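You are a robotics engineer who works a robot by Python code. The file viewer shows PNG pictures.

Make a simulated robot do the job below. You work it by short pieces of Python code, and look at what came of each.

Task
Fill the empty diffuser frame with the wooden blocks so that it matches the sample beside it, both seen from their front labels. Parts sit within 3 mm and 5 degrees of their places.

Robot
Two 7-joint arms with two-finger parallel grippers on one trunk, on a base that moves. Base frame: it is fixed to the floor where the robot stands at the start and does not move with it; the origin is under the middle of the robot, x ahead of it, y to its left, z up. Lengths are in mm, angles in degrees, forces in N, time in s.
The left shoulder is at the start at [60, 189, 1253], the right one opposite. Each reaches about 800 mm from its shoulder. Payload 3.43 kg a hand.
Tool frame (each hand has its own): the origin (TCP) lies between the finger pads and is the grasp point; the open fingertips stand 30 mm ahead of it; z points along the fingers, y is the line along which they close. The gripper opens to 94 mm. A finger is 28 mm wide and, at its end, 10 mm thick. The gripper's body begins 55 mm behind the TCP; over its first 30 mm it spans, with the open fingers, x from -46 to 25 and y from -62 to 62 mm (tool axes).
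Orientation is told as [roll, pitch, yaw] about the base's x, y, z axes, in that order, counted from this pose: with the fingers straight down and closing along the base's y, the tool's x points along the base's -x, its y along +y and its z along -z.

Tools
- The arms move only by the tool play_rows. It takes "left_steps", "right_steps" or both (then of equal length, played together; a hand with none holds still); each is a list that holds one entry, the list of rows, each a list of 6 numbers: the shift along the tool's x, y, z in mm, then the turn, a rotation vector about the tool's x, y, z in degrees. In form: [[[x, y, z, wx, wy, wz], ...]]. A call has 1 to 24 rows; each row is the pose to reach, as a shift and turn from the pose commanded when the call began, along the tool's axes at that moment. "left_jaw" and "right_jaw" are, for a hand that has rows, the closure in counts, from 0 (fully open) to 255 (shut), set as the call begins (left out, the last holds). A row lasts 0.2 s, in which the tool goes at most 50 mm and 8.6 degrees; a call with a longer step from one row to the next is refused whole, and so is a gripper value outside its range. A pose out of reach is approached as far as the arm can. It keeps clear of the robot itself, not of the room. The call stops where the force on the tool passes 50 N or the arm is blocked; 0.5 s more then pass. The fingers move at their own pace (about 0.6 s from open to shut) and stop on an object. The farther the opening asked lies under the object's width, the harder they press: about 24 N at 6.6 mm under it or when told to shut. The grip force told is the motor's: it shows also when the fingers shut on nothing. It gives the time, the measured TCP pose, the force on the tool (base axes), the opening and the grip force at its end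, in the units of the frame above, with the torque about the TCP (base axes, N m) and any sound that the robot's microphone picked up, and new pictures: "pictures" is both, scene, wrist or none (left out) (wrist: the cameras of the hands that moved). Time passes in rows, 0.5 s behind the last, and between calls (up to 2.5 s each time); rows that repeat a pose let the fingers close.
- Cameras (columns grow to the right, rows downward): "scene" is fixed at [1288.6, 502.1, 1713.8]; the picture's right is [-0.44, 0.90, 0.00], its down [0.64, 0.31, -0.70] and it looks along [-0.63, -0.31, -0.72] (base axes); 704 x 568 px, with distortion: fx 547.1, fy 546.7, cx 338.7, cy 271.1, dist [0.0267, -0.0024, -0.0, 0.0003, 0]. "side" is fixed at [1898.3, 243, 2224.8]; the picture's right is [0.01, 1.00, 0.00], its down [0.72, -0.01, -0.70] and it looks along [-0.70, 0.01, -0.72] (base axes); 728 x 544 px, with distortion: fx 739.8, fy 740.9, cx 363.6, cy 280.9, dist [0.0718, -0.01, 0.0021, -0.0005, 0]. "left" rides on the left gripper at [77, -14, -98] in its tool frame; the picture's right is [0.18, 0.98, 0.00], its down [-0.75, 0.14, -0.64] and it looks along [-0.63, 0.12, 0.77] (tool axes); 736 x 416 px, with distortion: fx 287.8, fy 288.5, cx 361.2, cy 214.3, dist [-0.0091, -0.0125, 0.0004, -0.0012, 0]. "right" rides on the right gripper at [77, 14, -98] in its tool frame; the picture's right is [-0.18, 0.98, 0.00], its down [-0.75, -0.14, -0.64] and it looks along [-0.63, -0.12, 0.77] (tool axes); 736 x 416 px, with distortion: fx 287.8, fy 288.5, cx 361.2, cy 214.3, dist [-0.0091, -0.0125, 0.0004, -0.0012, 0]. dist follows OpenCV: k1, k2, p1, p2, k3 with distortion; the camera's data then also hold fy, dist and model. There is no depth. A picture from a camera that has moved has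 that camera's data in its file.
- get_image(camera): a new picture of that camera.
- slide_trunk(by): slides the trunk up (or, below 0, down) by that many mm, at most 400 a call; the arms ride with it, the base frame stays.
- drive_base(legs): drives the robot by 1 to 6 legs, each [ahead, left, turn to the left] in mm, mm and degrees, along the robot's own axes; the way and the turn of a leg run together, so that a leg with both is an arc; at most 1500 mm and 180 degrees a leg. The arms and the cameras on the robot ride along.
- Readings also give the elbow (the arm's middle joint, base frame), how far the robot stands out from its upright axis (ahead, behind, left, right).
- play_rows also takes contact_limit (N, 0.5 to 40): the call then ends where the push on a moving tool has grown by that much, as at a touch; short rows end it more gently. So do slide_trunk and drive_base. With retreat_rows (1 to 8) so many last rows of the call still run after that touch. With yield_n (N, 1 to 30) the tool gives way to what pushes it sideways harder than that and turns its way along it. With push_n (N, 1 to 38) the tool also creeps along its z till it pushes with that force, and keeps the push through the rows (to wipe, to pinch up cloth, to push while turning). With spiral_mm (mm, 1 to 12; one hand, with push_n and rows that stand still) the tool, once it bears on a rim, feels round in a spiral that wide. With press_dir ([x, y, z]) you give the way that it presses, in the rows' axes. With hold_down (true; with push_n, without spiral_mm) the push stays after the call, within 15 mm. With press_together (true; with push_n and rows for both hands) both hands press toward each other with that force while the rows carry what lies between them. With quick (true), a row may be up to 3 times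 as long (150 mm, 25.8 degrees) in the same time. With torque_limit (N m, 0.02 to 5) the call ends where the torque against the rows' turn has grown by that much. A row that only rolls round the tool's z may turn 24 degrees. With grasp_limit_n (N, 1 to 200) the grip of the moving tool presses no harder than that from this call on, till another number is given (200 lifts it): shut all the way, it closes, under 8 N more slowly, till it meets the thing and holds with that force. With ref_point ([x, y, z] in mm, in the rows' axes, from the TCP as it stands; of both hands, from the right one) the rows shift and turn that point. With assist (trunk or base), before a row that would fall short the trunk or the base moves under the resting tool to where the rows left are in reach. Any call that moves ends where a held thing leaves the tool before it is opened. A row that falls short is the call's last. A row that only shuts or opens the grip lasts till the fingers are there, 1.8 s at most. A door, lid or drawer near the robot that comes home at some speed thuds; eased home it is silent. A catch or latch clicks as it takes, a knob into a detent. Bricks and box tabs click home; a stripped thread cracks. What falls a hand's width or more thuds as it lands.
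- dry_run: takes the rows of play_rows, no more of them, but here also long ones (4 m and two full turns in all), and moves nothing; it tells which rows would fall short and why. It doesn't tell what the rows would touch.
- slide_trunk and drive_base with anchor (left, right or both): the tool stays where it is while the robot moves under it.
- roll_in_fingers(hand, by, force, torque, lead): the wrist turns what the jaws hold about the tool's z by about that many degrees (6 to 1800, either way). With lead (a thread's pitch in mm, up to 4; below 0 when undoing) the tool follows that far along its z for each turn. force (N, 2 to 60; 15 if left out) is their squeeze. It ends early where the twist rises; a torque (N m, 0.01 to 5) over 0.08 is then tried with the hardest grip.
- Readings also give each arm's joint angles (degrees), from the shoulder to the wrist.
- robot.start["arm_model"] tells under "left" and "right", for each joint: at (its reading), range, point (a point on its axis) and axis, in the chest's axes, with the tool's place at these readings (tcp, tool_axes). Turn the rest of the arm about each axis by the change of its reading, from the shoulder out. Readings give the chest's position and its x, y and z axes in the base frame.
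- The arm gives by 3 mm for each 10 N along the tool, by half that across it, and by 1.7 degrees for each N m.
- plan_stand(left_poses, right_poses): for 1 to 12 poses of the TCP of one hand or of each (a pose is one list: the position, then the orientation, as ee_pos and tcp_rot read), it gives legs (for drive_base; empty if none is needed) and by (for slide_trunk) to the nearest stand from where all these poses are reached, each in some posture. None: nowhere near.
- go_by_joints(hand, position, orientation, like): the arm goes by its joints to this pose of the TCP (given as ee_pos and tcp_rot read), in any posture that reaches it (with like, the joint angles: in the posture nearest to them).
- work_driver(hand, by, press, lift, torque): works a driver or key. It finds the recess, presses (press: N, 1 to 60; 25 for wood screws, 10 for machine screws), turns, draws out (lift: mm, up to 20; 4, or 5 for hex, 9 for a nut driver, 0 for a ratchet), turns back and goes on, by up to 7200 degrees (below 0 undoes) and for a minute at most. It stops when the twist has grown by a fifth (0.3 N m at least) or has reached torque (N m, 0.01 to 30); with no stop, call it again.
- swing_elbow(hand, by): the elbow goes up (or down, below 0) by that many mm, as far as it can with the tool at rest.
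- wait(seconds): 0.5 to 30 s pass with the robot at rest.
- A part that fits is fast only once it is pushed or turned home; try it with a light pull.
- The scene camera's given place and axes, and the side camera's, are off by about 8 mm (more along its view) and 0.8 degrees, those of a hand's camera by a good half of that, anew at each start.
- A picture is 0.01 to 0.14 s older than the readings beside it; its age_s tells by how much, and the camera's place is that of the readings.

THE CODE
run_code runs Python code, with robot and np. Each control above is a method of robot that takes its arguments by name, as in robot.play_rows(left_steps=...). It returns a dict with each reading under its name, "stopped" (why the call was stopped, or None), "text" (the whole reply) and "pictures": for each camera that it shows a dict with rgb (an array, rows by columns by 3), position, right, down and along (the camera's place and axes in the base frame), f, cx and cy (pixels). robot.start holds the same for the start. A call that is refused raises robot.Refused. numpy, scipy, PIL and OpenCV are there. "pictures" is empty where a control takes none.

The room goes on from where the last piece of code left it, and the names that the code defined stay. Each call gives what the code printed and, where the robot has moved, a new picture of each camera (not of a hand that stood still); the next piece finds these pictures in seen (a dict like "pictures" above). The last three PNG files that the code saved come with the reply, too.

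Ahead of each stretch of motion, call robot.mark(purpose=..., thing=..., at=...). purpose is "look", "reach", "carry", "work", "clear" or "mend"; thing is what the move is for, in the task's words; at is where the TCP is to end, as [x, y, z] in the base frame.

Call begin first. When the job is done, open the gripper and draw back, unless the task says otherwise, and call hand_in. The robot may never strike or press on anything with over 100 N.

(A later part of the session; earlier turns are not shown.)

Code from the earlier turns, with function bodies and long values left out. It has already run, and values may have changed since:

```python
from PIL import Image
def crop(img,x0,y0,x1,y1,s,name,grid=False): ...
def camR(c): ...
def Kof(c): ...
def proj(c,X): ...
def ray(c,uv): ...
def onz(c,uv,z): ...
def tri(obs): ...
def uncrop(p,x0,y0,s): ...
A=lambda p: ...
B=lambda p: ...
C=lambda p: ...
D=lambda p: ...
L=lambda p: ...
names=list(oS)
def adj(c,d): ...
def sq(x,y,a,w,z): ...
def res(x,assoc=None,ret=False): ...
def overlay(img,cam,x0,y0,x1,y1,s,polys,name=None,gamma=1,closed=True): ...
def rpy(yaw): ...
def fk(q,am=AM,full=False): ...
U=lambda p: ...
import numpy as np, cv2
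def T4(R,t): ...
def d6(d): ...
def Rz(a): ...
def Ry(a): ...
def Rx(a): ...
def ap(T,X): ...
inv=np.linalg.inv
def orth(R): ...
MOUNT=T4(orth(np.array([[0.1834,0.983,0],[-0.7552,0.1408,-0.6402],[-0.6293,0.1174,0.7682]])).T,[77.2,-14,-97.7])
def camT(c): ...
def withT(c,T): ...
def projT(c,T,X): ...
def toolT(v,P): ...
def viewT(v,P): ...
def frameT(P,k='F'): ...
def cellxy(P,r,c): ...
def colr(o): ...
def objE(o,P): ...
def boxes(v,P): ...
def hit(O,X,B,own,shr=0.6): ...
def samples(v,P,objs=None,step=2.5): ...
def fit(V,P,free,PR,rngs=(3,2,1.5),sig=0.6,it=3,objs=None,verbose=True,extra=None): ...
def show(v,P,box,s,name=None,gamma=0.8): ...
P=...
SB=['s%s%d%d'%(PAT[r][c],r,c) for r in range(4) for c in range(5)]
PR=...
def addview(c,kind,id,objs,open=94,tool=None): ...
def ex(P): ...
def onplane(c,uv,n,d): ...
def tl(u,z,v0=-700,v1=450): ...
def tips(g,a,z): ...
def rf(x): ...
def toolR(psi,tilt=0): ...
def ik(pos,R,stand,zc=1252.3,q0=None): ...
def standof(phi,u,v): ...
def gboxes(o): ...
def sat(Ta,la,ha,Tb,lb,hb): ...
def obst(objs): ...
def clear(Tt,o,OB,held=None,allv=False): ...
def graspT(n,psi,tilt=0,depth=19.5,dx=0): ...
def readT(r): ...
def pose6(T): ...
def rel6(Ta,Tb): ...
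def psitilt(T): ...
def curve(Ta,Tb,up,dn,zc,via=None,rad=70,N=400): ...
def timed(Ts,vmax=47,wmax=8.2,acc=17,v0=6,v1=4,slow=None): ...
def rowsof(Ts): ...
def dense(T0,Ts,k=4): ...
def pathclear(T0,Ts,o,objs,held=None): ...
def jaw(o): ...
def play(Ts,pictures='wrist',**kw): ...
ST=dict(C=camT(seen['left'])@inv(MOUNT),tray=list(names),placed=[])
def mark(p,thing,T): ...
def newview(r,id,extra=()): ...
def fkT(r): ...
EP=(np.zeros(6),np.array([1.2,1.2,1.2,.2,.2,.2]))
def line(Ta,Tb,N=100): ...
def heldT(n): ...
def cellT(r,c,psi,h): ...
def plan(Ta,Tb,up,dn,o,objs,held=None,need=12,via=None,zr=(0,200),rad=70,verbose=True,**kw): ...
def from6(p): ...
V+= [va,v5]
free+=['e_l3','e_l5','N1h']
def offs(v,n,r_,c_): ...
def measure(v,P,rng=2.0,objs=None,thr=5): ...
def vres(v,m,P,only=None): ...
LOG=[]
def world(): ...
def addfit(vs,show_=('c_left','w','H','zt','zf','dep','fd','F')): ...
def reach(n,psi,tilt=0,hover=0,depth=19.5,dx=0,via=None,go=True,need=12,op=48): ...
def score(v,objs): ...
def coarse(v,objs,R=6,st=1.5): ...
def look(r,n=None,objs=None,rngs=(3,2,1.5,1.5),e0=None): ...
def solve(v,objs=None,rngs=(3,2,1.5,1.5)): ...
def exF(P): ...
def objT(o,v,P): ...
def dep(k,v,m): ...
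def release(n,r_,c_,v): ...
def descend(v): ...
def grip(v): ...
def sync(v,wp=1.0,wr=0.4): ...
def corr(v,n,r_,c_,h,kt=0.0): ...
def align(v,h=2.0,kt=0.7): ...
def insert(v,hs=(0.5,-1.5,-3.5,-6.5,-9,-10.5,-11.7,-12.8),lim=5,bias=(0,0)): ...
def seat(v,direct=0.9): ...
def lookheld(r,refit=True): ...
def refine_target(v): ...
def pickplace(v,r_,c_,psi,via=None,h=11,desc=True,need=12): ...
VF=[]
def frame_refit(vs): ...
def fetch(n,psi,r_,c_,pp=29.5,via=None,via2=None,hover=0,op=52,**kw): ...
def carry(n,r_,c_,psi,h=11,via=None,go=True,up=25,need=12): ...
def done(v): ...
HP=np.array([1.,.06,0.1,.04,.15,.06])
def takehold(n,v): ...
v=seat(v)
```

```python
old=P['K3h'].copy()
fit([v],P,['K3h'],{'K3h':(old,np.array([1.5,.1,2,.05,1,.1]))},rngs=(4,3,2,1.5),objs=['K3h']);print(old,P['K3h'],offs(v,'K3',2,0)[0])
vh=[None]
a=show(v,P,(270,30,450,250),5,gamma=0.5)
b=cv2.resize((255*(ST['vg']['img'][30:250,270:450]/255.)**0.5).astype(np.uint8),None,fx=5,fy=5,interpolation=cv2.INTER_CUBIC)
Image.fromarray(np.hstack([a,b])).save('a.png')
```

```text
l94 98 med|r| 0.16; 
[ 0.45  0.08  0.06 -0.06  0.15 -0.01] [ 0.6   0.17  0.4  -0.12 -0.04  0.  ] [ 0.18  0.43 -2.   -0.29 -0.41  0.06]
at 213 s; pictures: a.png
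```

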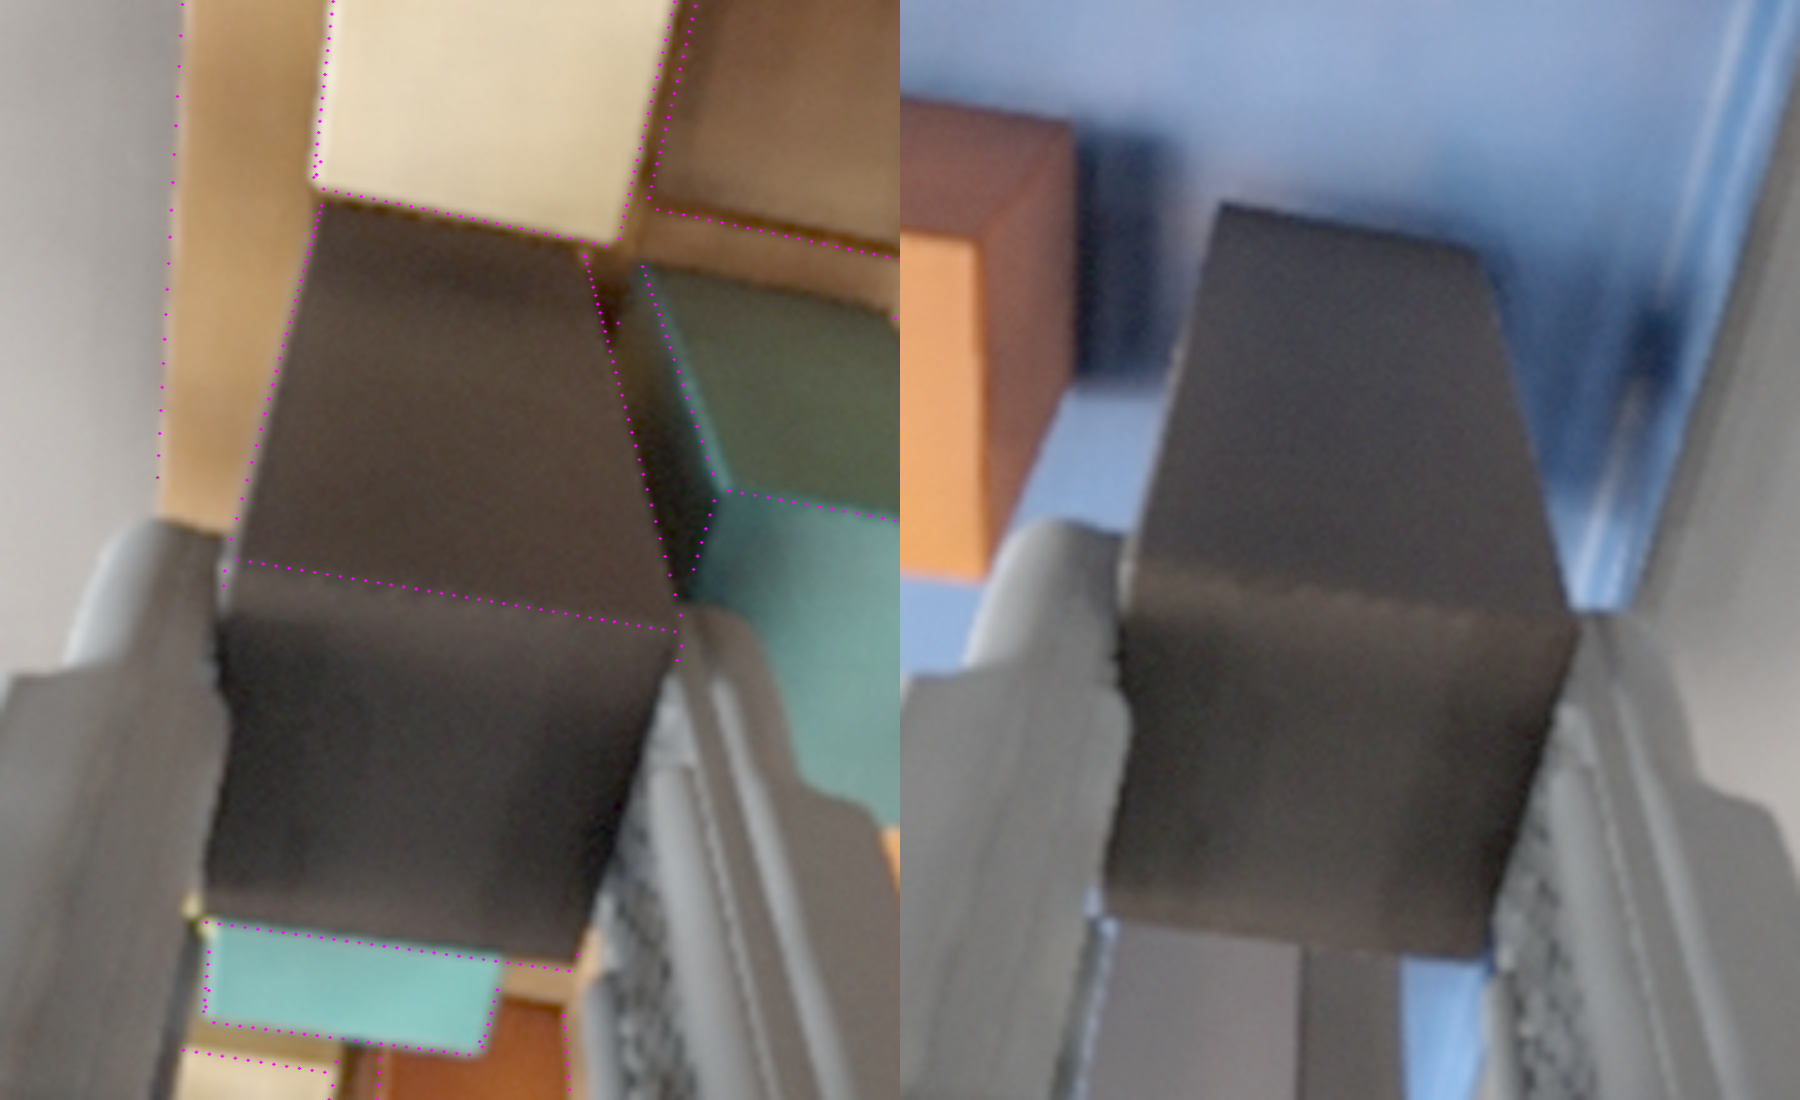

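```python
def finish(v,lim=6):
    n,r_,c_=ST['cell'];h0=offs(v,n,r_,c_)[0][2];Ts=[]
    for h in (-4.5,-7,-9,-10.5,-11.7,-12.8):
        if h<h0-0.5:
            T=ST['C'].copy();T[2,3]+=h-h0;Ts.append(T)
    r=play(Ts,contact_limit=lim);v2=lookheld(r,refit=False);d=offs(v2,n,r_,c_)[0]
    ST['C']=from6(np.r_[pose6(toolT(v2,P))[:3],pose6(Ts[-1])[3:]])
    ST['seated']=bool(d[2]<-8.5 and np.abs(d[:2]).max()<2.0);LOG.append((n,r_,c_,d))
    print('SEATED' if ST['seated'] else 'NOT SEATED',r['left_wrist_torque']);return v2
v=finish(v)
show(v,P,(200,0,560,280),3,'a.png',gamma=0.5);
```

```text
t 214.3 stop: None | at [ 764.3  -69.7 1005.5    0.1   -0.3   29.4] | err [ 0.4  -1.16  2.24  0.08 -0.18  0.11] | F [-0.4, 0.1, 2.7] open 37.3 24.2
   > left joints allow a turn about the tool's z of: [230.0, -110.0]
l95 n 1268 med 0.38 score 0.46 e [-0.35  0.45  0.97 -0.11 -0.05 -0.02] tool [ 764.23  -68.42 1004.02    0.19   -0.4    29.51]
OFFSET [  0.33   0.48 -11.53   0.07  -0.42   0.07]
SEATED [0.04, 0.07, -0.07]
at 214 s; pictures: scene, left, side, a.png
```

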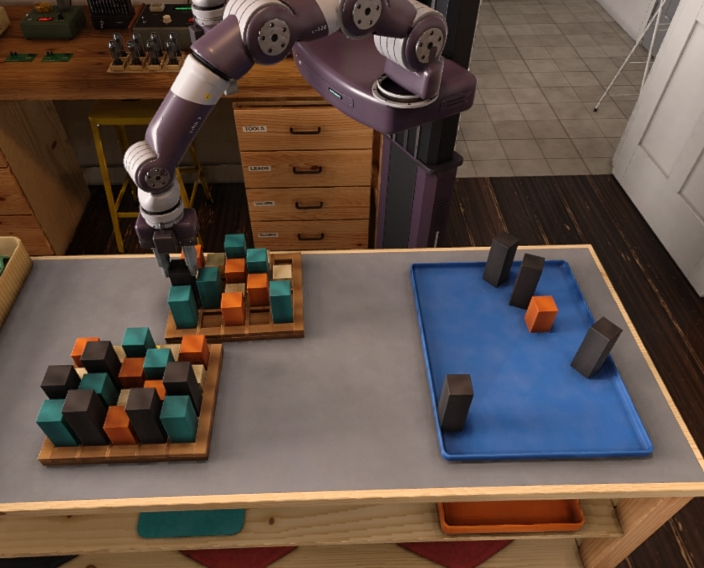

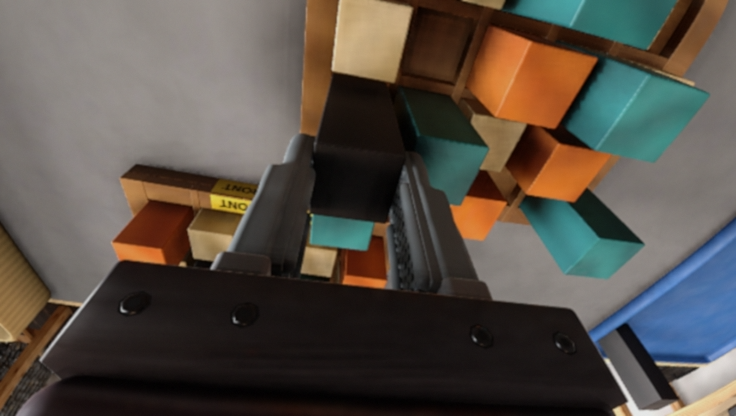

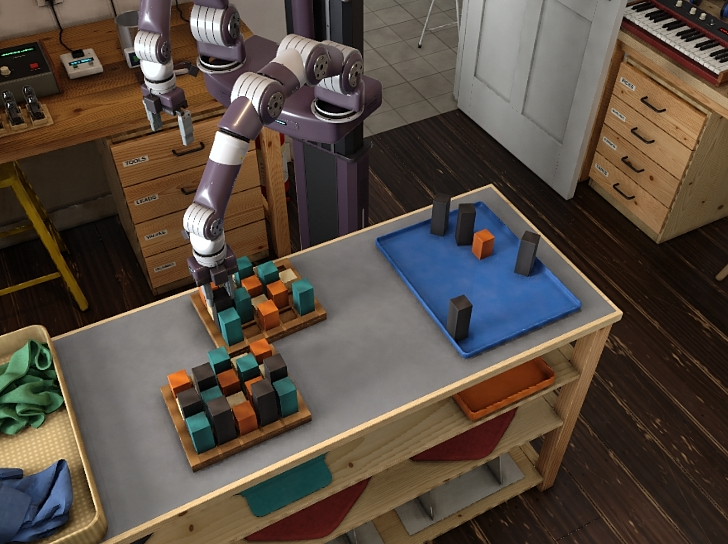

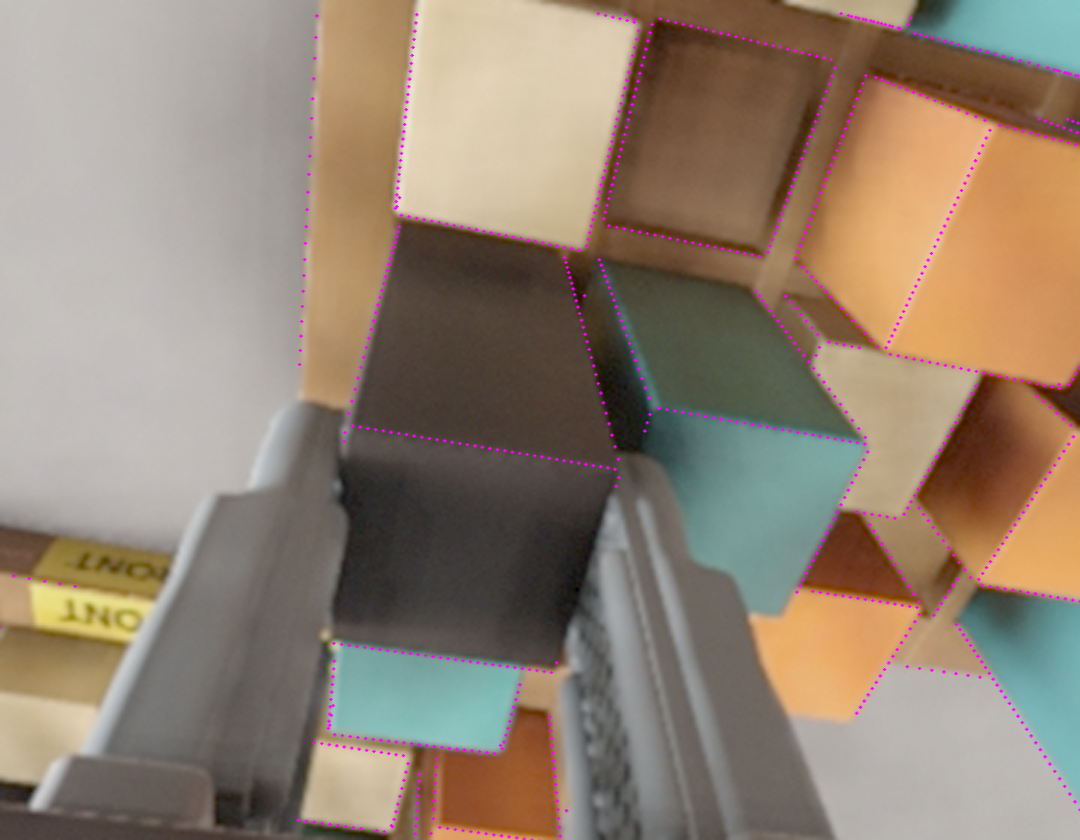

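```python
import time
v=done(v)
t0=time.time()
VV=V+VF;ks=['e_'+w['id'] for w in VF]
for k in ks: PR[k]=EP
fr=list(dict.fromkeys(free+ks+ST['placed']))
fit(VV,P,fr,PR,rngs=(1.5,1.5),extra=exF,it=2,objs=['F','S']+SB+names+ST['placed'])
print('; '.join('%s %s'%(k,P[k]) for k in ('c_left','w','H','zt','zf','dep','fd','F','S')),time.time()-t0)
print({o:P[o].round(1).tolist() for o in ST['placed']})
sync(v,wr=0)
```

```text
t 215.0 stop: None | at [ 763.6  -70.1 1003.7    0.1   -0.2   29.4] | err [ 0.29 -0.82 -0.13  0.13 -0.09  0.06] | F [-0.3, -0.2, -0.3] open 48.0 0.1
   > left joints allow a turn about the tool's z of: [230.0, -110.0]
l96 n 1498 med 0.33 score 0.48 e [ 0.5   0.48  0.92  0.07 -0.07  0.06] tool [ 763.85  -69.06 1002.97    0.07   -0.33   29.38]
placed K3 (2, 0) [-0.11 -0.07 -0.53]
l62 1121 med|r| 0.26; l67 1206 med|r| 0.28; l73 1243 med|r| 0.28; l79 769 med|r| 0.22; l84 826 med|r| 0.23; l90 762 med|r| 0.28; l96 1401 med|r| 0.26; 
sc0 2574 med|r| 0.18; sd0 1953 med|r| 0.14; l0 865 med|r| 0.26; l1 1079 med|r| 0.22; l2b 1203 med|r| 0.24; l3 766 med|r| 0.22; l5 1447 med|r| 0.22; l9 1155 med|r| 0.28; l15 484 med|r| 0.22; l18 1809 med|r| 0.20; l31 880 med|r| 0.27; l51 1016 med|r| 0.30; l62 1549 med|r| 0.32; l67 1620 med|r| 0.28; l73 1727 med|r| 0.25; l79 1334 med|r| 0.24; l84 1038 med|r| 0.24; l90 764 med|r| 0.27; l96 1686 med|r| 0.29; 
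c_left [ 2.91  1.19  8.55  0.25 -0.03  0.31]; w [37.71  0.42]; H [ 39.88  64.81  89.71 114.72]; zt [865.39]; zf [886.97]; dep [10.55]; fd [45.91 39.07 38.52 39.03]; F [700.26  -0.17  29.47]; S [978.34 -23.18  27.06] 19.895066499710083
{'N1p': [-0.4, 0.3, -0.0], 'N3p': [0.0, -0.3, 0.1], 'O5p': [-0.4, -0.3, 0.0], 'N5p': [-0.5, 0.0, -0.1], 'N4p': [-0.3, 0.5, 0.1], 'N2p': [-0.4, 0.4, 0.1], 'O4p': [-0.4, -0.2, -0.1], 'O1p': [0.3, 0.6, -0.3], 'T2p': [-0.2, 0.1, 0.2], 'T1p': [-0.3, 0.6, 0.2], 'T5p': [-0.6, -0.2, -0.1], 'T4p': [-0.5, -0.3, 0.4], 'T3p': [-0.0, -0.2, 0.0], 'O3p': [-0.8, 0.5, 0.5], 'K3p': [-0.7, -0.0, -0.4]}
at 215 s; pictures: scene, left, side
```

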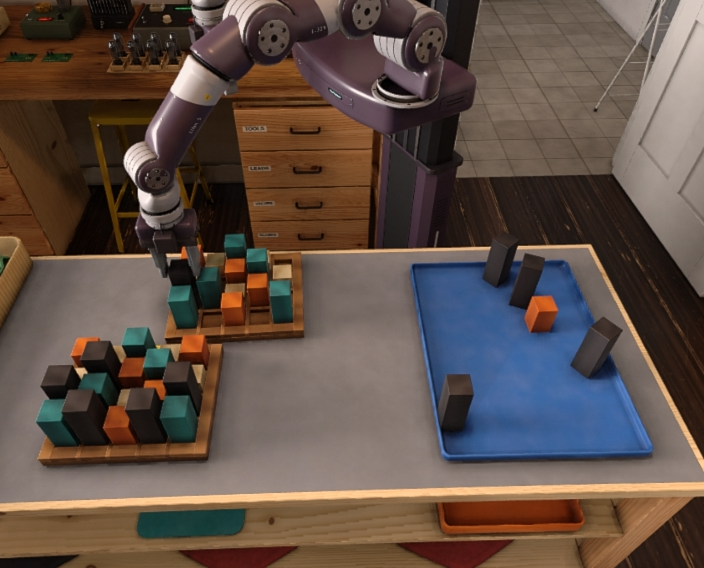

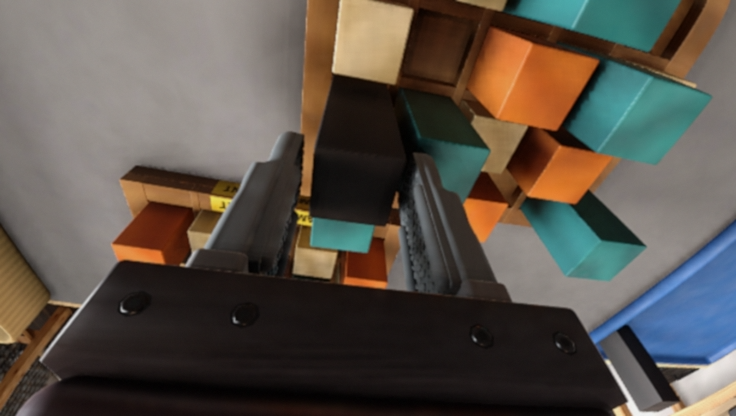

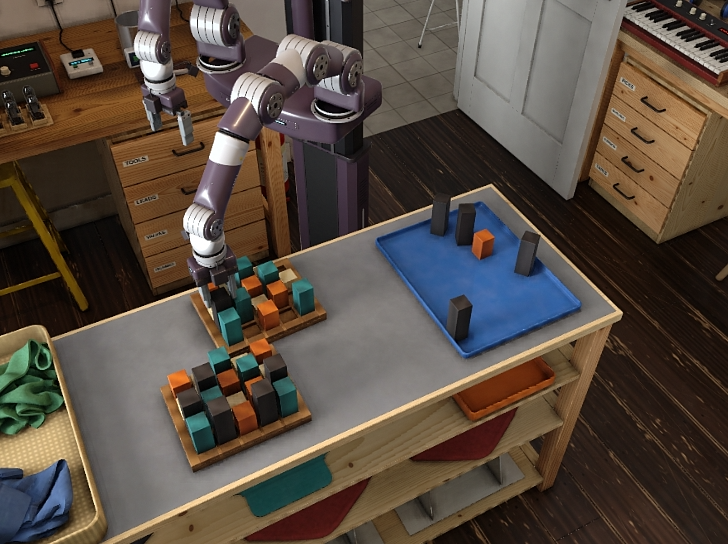

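```python
Tn=MOUNT@d6(P['c_left'])@inv(MOUNT@d6(np.array([2.89,1.98,7.05,0.25,-0.01,0.32])))
YH=float(ap(Tn,[0,-0.39,20])[1]);print(YH,ap(Tn,[0,-0.39,125]))
def takehold(n,v):
    Tt=toolT(v,P);ps,ti=psitilt(Tt);Tb=objT(n,v,P)
    Tb[:3,:3]=Rz(ps);Hh=inv(Tt)@Tb;Hh[1,3]=YH;Hh[:3,:3]=toolR(0,ti).T
    P['_h'+n+'h']=Hh;P[n+'h']=np.zeros(6)
    if n in ST['tray']: ST['tray'].remove(n)
    v['objs']=[o for o in v['objs'] if o!=n]+[n+'h']
    PR[n+'h']=(np.zeros(6),HP)
    fit([v],P,[n+'h'],PR,rngs=(3,2,1.5),objs=[n+'h'],verbose=False)
    print('held',n,P[n+'h'],'bottom in tool',heldT(n)[:3,3])
def fetchK(n,psi,r_,c_,h,pp=29.5,via=None,via2=None,**kw):
    v=reach(n,psi,op=52,depth=18.5,via=via,**kw)
    if v:
        refine_target(v);show(v,P,(0,0,736,416),2,'b.png')
        d=rel6(graspT(*ST['G']),toolT(v,P));print(d)
        if ST['r']['stopped'] is None and v['q']<0.5 and np.abs(d[:3]).max()<3.5:
            v=grip(v);ST['vg']=v
            v=carry(n,r_,c_,pp,h=h,via=via2)
            if v: show(v,P,(0,0,736,416),2,'a.png',gamma=0.6)
    return v
v=fetchK('K1',68,3,1,60)
```

```text
-0.3590800471679112 [ -0.35  -0.41 126.66]
grasp room [(np.float64(30.3), 'K2', 'fin'), (np.float64(89.3), 'O2', 'tip')]
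plan up 28 down 32 rows 19 ends 5.1 5.3
t 219.9 stop: None | at [421.  462.8 991.2   0.    0.4  67.7] | err [ 1.47  1.25 -0.15  0.02  0.25 -0.02] | F [0.4, 0.6, 0.2] open 52.5 0.1
   > left joints allow a turn about the tool's z of: [330.0, -330.0]
l97 n 300 med 0.26 score 0.48 e [ 1.28  0.61 -0.16  0.03  0.04 -0.12] tool [419.49 461.6  991.63  -0.02   0.29  67.83]
off aim [-0.43 -0.27 -0.02  0.02  0.29 -0.11]
target moved [-0.26 -0.45 -0.22]
[-0.49 -0.27  0.06  0.01  0.26 -0.34]
t 220.5 stop: None | at [420.9 462.6 991.3  -0.3   0.   67.7] | err [ 0.99 -0.36 -1.76 -0.33 -0.02 -0.09] | F [0.1, 0.3, 0.5] open 37.0 23.9
   > left joints allow a turn about the tool's z of: [330.0, -330.0]
moved in grip [-0.12 -0.22  0.05  0.01 -0.    0.  ]
held K1 [-0.16  0.16  0.   -0.07  0.05 -0.04] bottom in tool [  0.21  -0.2  126.11]
room when seated [(np.float64(6.392908362049646), 'T2p', 'tip'), (np.float64(12.26314425052119), 'K3p', 'fin')] tilt -0.2
plan up 25 down 25 rows 18 ends 12 7.9
t 225.1 stop: None | at [ 782.7   -6.1 1071.5    0.1    0.2   29.6] | err [-1.17  0.24 -0.93  0.1  -0.08  0.12] | F [-0.2, -0.3, -1.2] open 37.0 24.1
   > left joints allow a turn about the tool's z of: [220.0, -120.0]
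l99 n 771 med 0.29 score 0.49 e [-0.1  -0.39 -0.42  0.07 -0.29 -0.01] tool [ 782.39   -5.81 1072.57    0.03   -0.16   29.64]
in hand [-0.16  0.16  0.   -0.07  0.05 -0.04] -> [-0.22  0.05  0.11 -0.02  0.   -0.01]
OFFSET [-0.04  0.37 59.6   0.02 -0.42  0.16]
at 225 s; pictures: scene, left, side, b.png, a.png
```

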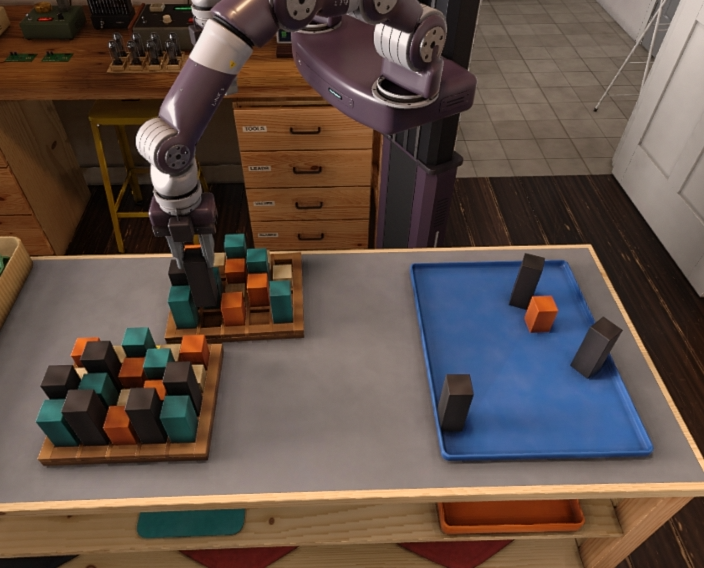

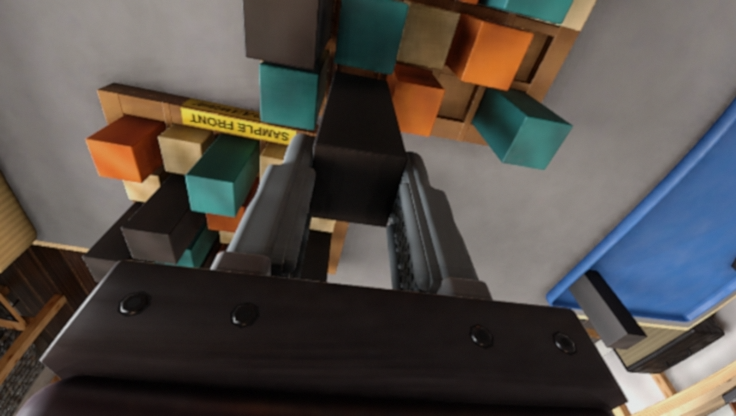

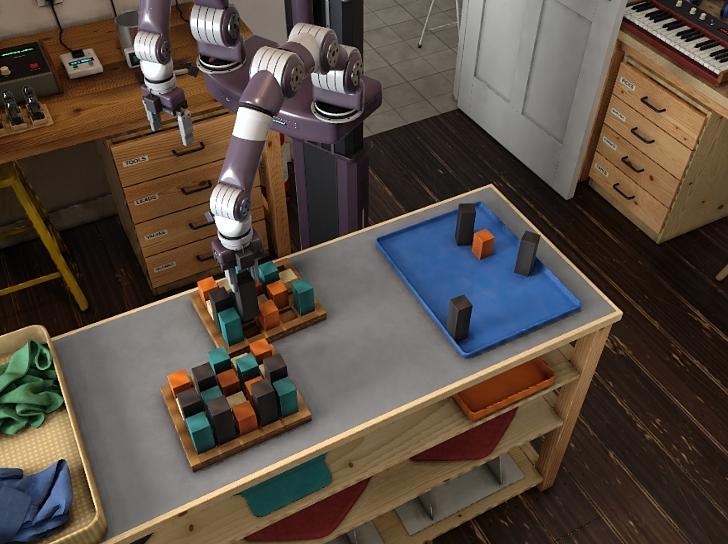

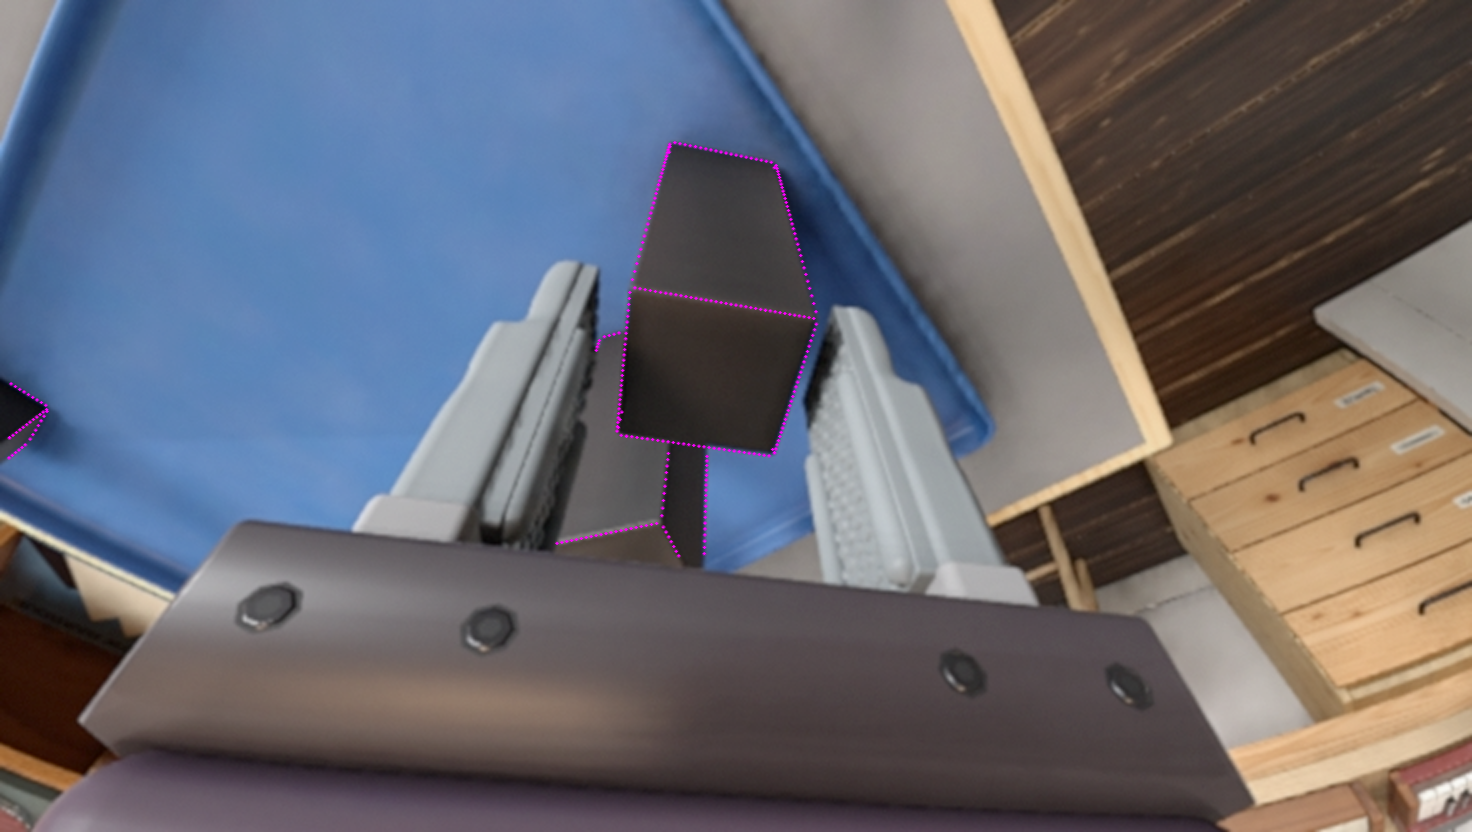

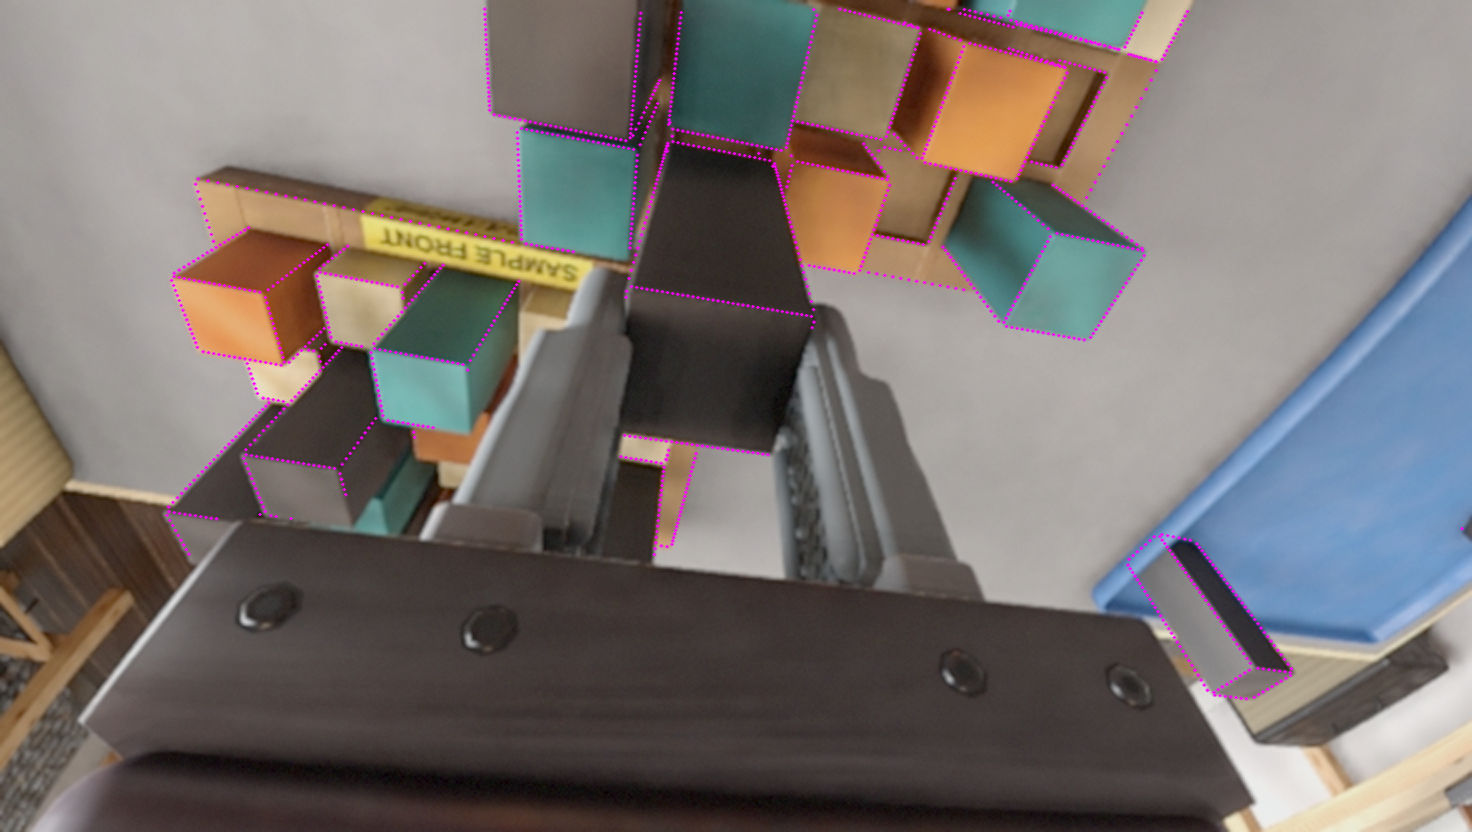

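```python
def sink(v,h=4):
    n,r_,c_=ST['cell'];Tn=corr(v,n,r_,c_,h,0)
    Ts=timed(line(ST['C'],Tn),acc=10,v1=3)
    r=play(Ts);return lookheld(r,refit=False)
def seatK(v):
    n,r_,c_=ST['cell']
    if offs(v,n,r_,c_)[0][2]>20 or np.abs(offs(v,n,r_,c_)[0][:2]).max()>0.9: v=sink(v)
    d=offs(v,n,r_,c_)[0]
    if ST['r']['stopped'] is None and v['q']<0.45 and np.abs(d[:2]).max()<1.3 and d[2]>1.5:
        v=insert(v);d=offs(v,n,r_,c_)[0]
    show(v,P,(130,0,610,300),3,'a.png',gamma=0.6)
    return v
v=seatK(v)
```

```text
t 226.6 stop: None | at [ 782.    -6.2 1016.9    0.2    0.3   29.1] | err [ 0.56  1.21 -1.15  0.21 -0.05 -0.19] | F [-0.5, 0.5, -0.7] open 37.0 24.5
   > left joints allow a turn about the tool's z of: [220.0, -120.0]
l100 n 957 med 0.36 score 0.46 e [ 0.87 -0.07 -0.6   0.05 -0.15  0.08] tool [ 783.04   -5.53 1016.94    0.16    0.01   29.1 ]
OFFSET [ 0.28  0.58  3.96  0.15 -0.24 -0.38]
t 229.2 stop: stopped in row 9 (left hand): the force on the tool changed by as much as was asked; the commanded pose now lies on the row's line, as far along as the tool got | at [ 783.    -6.7 1002.5    0.1    0.3   29.5] | err [ 0.31  1.35  0.52  0.14  0.   -0.13] | F [0.7, 0.1, 0.4] open 37.0 24.1
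   > left joints allow a turn about the tool's z of: [220.0, -120.0]
   > stopped in row 9 (left hand): the force on the tool changed by as much as was asked; the commanded pose now lies on the row's line, as far along as the tool got
l101 n 1027 med 0.36 score 0.44 e [ 0.7  -0.15 -1.16  0.13 -0.19 -0.05] tool [ 783.     -6.09 1002.41    0.01    0.02   29.6 ]
OFFSET [ -0.06  -0.24 -10.57  -0.01  -0.23   0.12]
SEATED [-0.08, -0.05, 0.01]
at 229 s; pictures: scene, left, side, a.png
```

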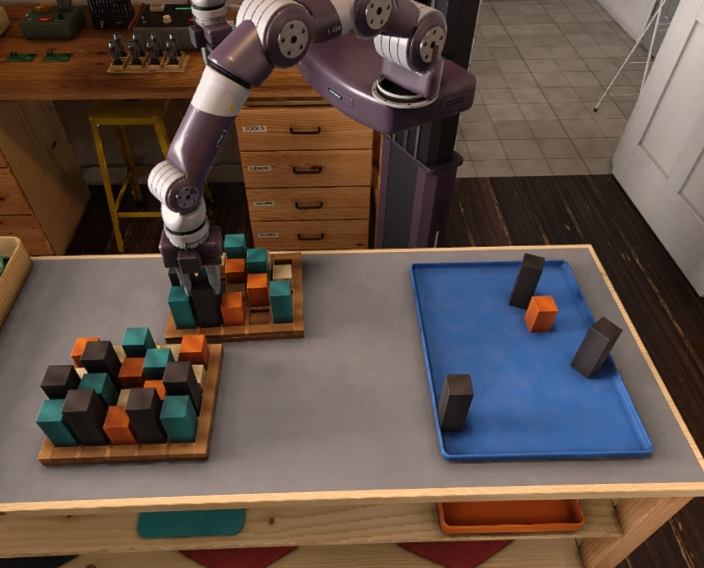

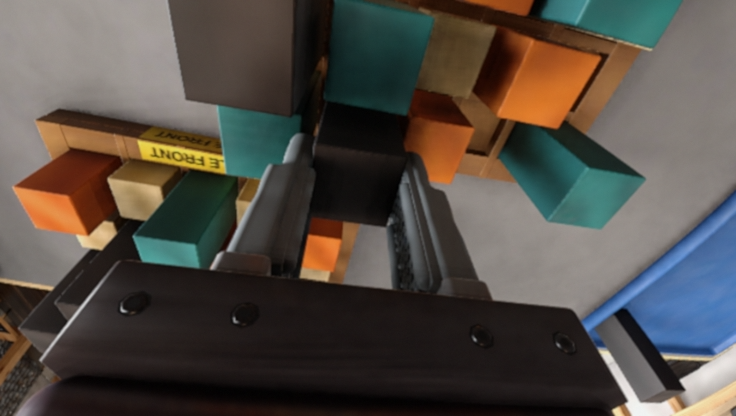

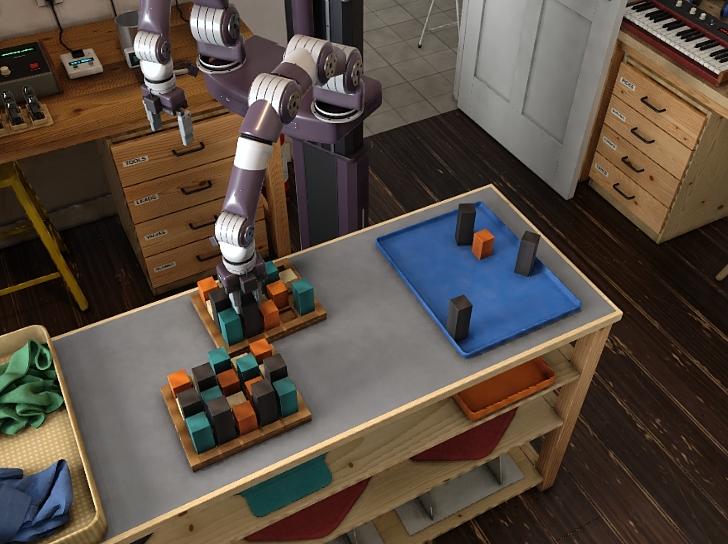

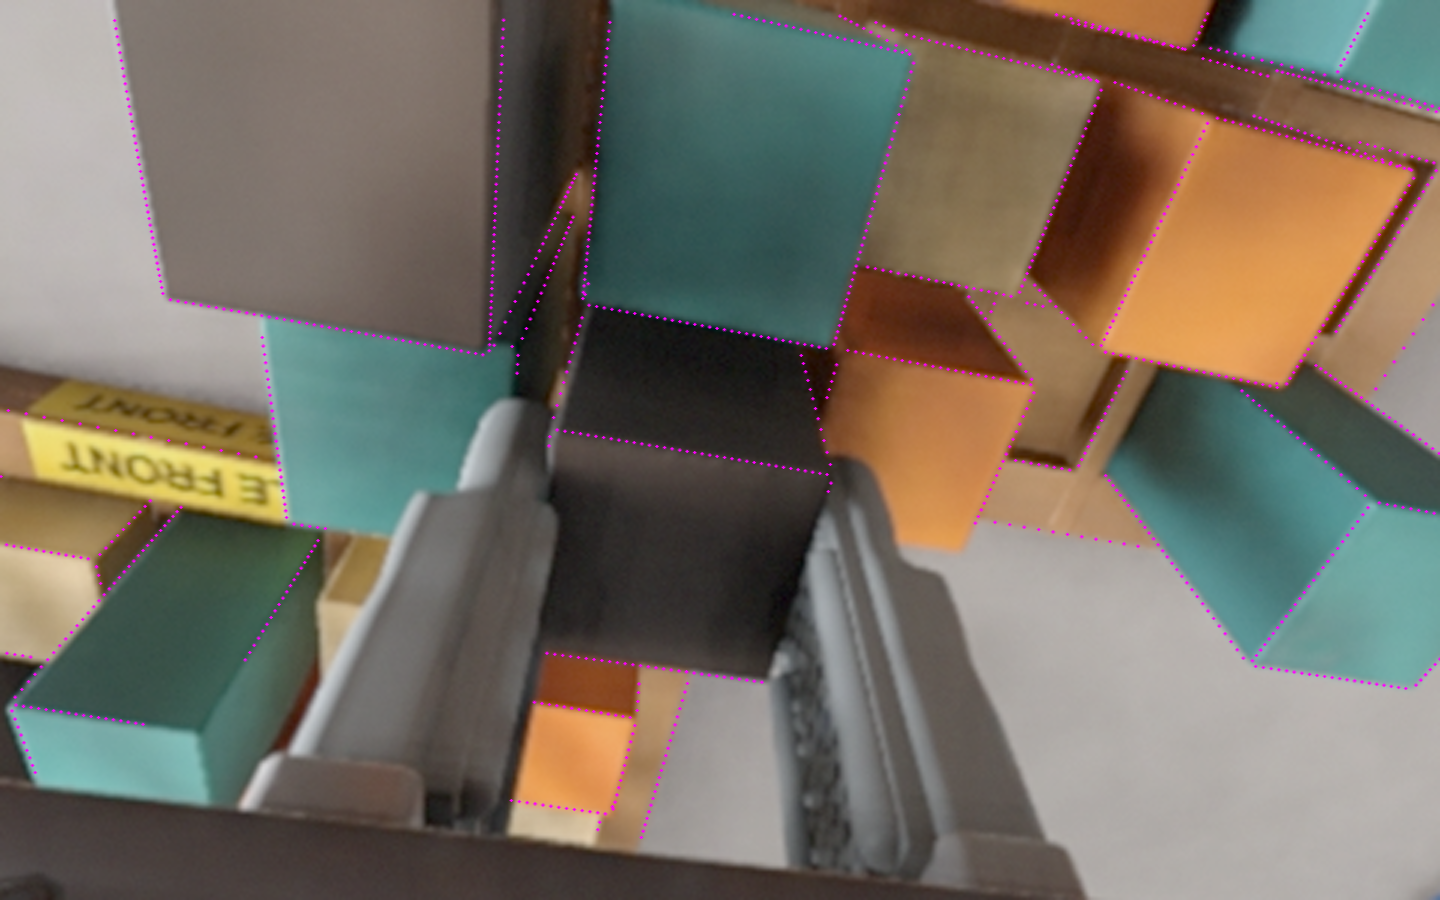

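```python
v=done(v)
v=fetchK('K2',4,1,1,13)
if v and ST['cell'][0]=='K2' and ST['r']['stopped'] is None and v['q']<0.45 and np.abs(offs(v,*ST['cell'])[0][:2]).max()<4:
    import shutil;shutil.copy('a.png','c.png');v=seatK(v)
```

```text
t 229.7 stop: None | at [ 782.7   -6.3 1002.3    0.1    0.5   29.6] | err [ 0.32  0.86 -1.33  0.16  0.06 -0.13] | F [-0.4, -1.1, -0.2] open 48.2 0.1
   > left joints allow a turn about the tool's z of: [220.0, -120.0]
l102 n 1527 med 0.31 score 0.43 e [ 0.45  0.06 -0.44  0.04 -0.06 -0.06] tool [ 782.91   -5.4  1001.52    0.12    0.21   29.61]
placed K1 (3, 1) [-0.62  0.47  0.21]
l67 1204 med|r| 0.27; l73 1240 med|r| 0.26; l79 780 med|r| 0.26; l84 828 med|r| 0.22; l90 769 med|r| 0.28; l96 1410 med|r| 0.26; l102 1118 med|r| 0.25; 
grasp room [(np.float64(30.9), 'O2', 'tip'), (np.float64(82.1), 'K4', 'tip')]
plan up 28 down 32 rows 18 ends 4.9 5.3
t 234.3 stop: None | at [458.4 522.9 992.9  -0.2  -0.1   3.9] | err [-0.22 -0.75  0.68 -0.05 -0.22 -0.22] | F [-0.2, 0.2, 0.3] open 52.5 0.0
   > left joints allow a turn about the tool's z of: [110.0, -230.0]
l103 n 201 med 0.15 score 0.47 e [ 1.    0.72 -0.31 -0.01  0.02 -0.1 ] tool [457.79 522.78 992.6   -0.04  -0.2    4.05]
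off aim [ 1.27 -0.01 -0.99  0.04 -0.2   0.12]
target moved [0.05 0.18 0.01]
[ 1.27 -0.01 -1.    0.05 -0.19  0.14]
t 235.4 stop: None | at [458.4 523.  993.   -0.3   0.    3.9] | err [ 0.39 -1.12 -0.65 -0.2  -0.16 -0.23] | F [0.4, -0.5, 0.3] open 37.6 23.9
   > left joints allow a turn about the tool's z of: [110.0, -230.0]
moved in grip [-0.19 -0.01  0.11  0.01 -0.01  0.03]
held K2 [-0.04  0.16  0.01 -0.08 -0.01 -0.04] bottom in tool [ -0.6  -0.2 127.1]
room when seated [(np.float64(11.496145317550582), 'K3p', 'fin'), (np.float64(11.644331626617081), 'T3p', 'tip')] tilt 0.2
plan up 25 down 70 rows 19 ends 12 7.8
t 240.2 stop: None | at [ 703.7  -52.9 1026.7    0.2   -0.3   29.2] | err [ 2.43 -1.61 -1.69  0.34 -0.17 -0.28] | F [0.2, 0.6, -0.4] open 37.6 24.1
   > left joints allow a turn about the tool's z of: [230.0, -110.0]
l105 n 1002 med 0.27 score 0.53 e [-0.36  0.89 -0.6   0.09 -0.1   0.04] tool [ 704.17  -52.43 1025.99    0.25   -0.47   29.19]
in hand [-0.04  0.16  0.01 -0.08 -0.01 -0.04] -> [-0.18  0.01  0.07 -0.01  0.04 -0.  ]
OFFSET [ 2.15 -1.3  11.99  0.24 -0.23 -0.28]
t 241.0 stop: None | at [ 700.7  -53.1 1017.5    0.2   -0.1   29.7] | err [ 2.7  -1.97 -1.56  0.3  -0.14 -0.  ] | F [0.5, 0.0, -0.8] open 37.6 23.7
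   > left joints allow a turn about the tool's z of: [230.0, -110.0]
l106 n 974 med 0.25 score 0.52 e [-0.21  1.7  -0.11 -0.01 -0.07  0.  ] tool [ 701.37  -52.15 1017.65    0.31   -0.4    29.72]
OFFSET [-0.3   0.46  3.65  0.3  -0.16  0.25]
t 243.0 stop: None | at [ 702.1  -52.4 1003.3    0.1   -0.2   29.7] | err [ 1.95  0.14  0.28  0.29 -0.21  0.3 ] | F [0.7, 0.6, 1.8] open 37.6 24.0
   > left joints allow a turn about the tool's z of: [230.0, -110.0]
l107 n 990 med 0.24 score 0.51 e [ 0.31 -0.24  0.35  0.04 -0.06  0.08] tool [ 701.61  -52.34 1002.57    0.26   -0.47   29.74]
OFFSET [ -0.03   0.06 -11.43   0.25  -0.23   0.27]
SEATED [0.0, -0.02, -0.02]
at 243 s; pictures: scene, left, side, b.png, c.png, a.png
```

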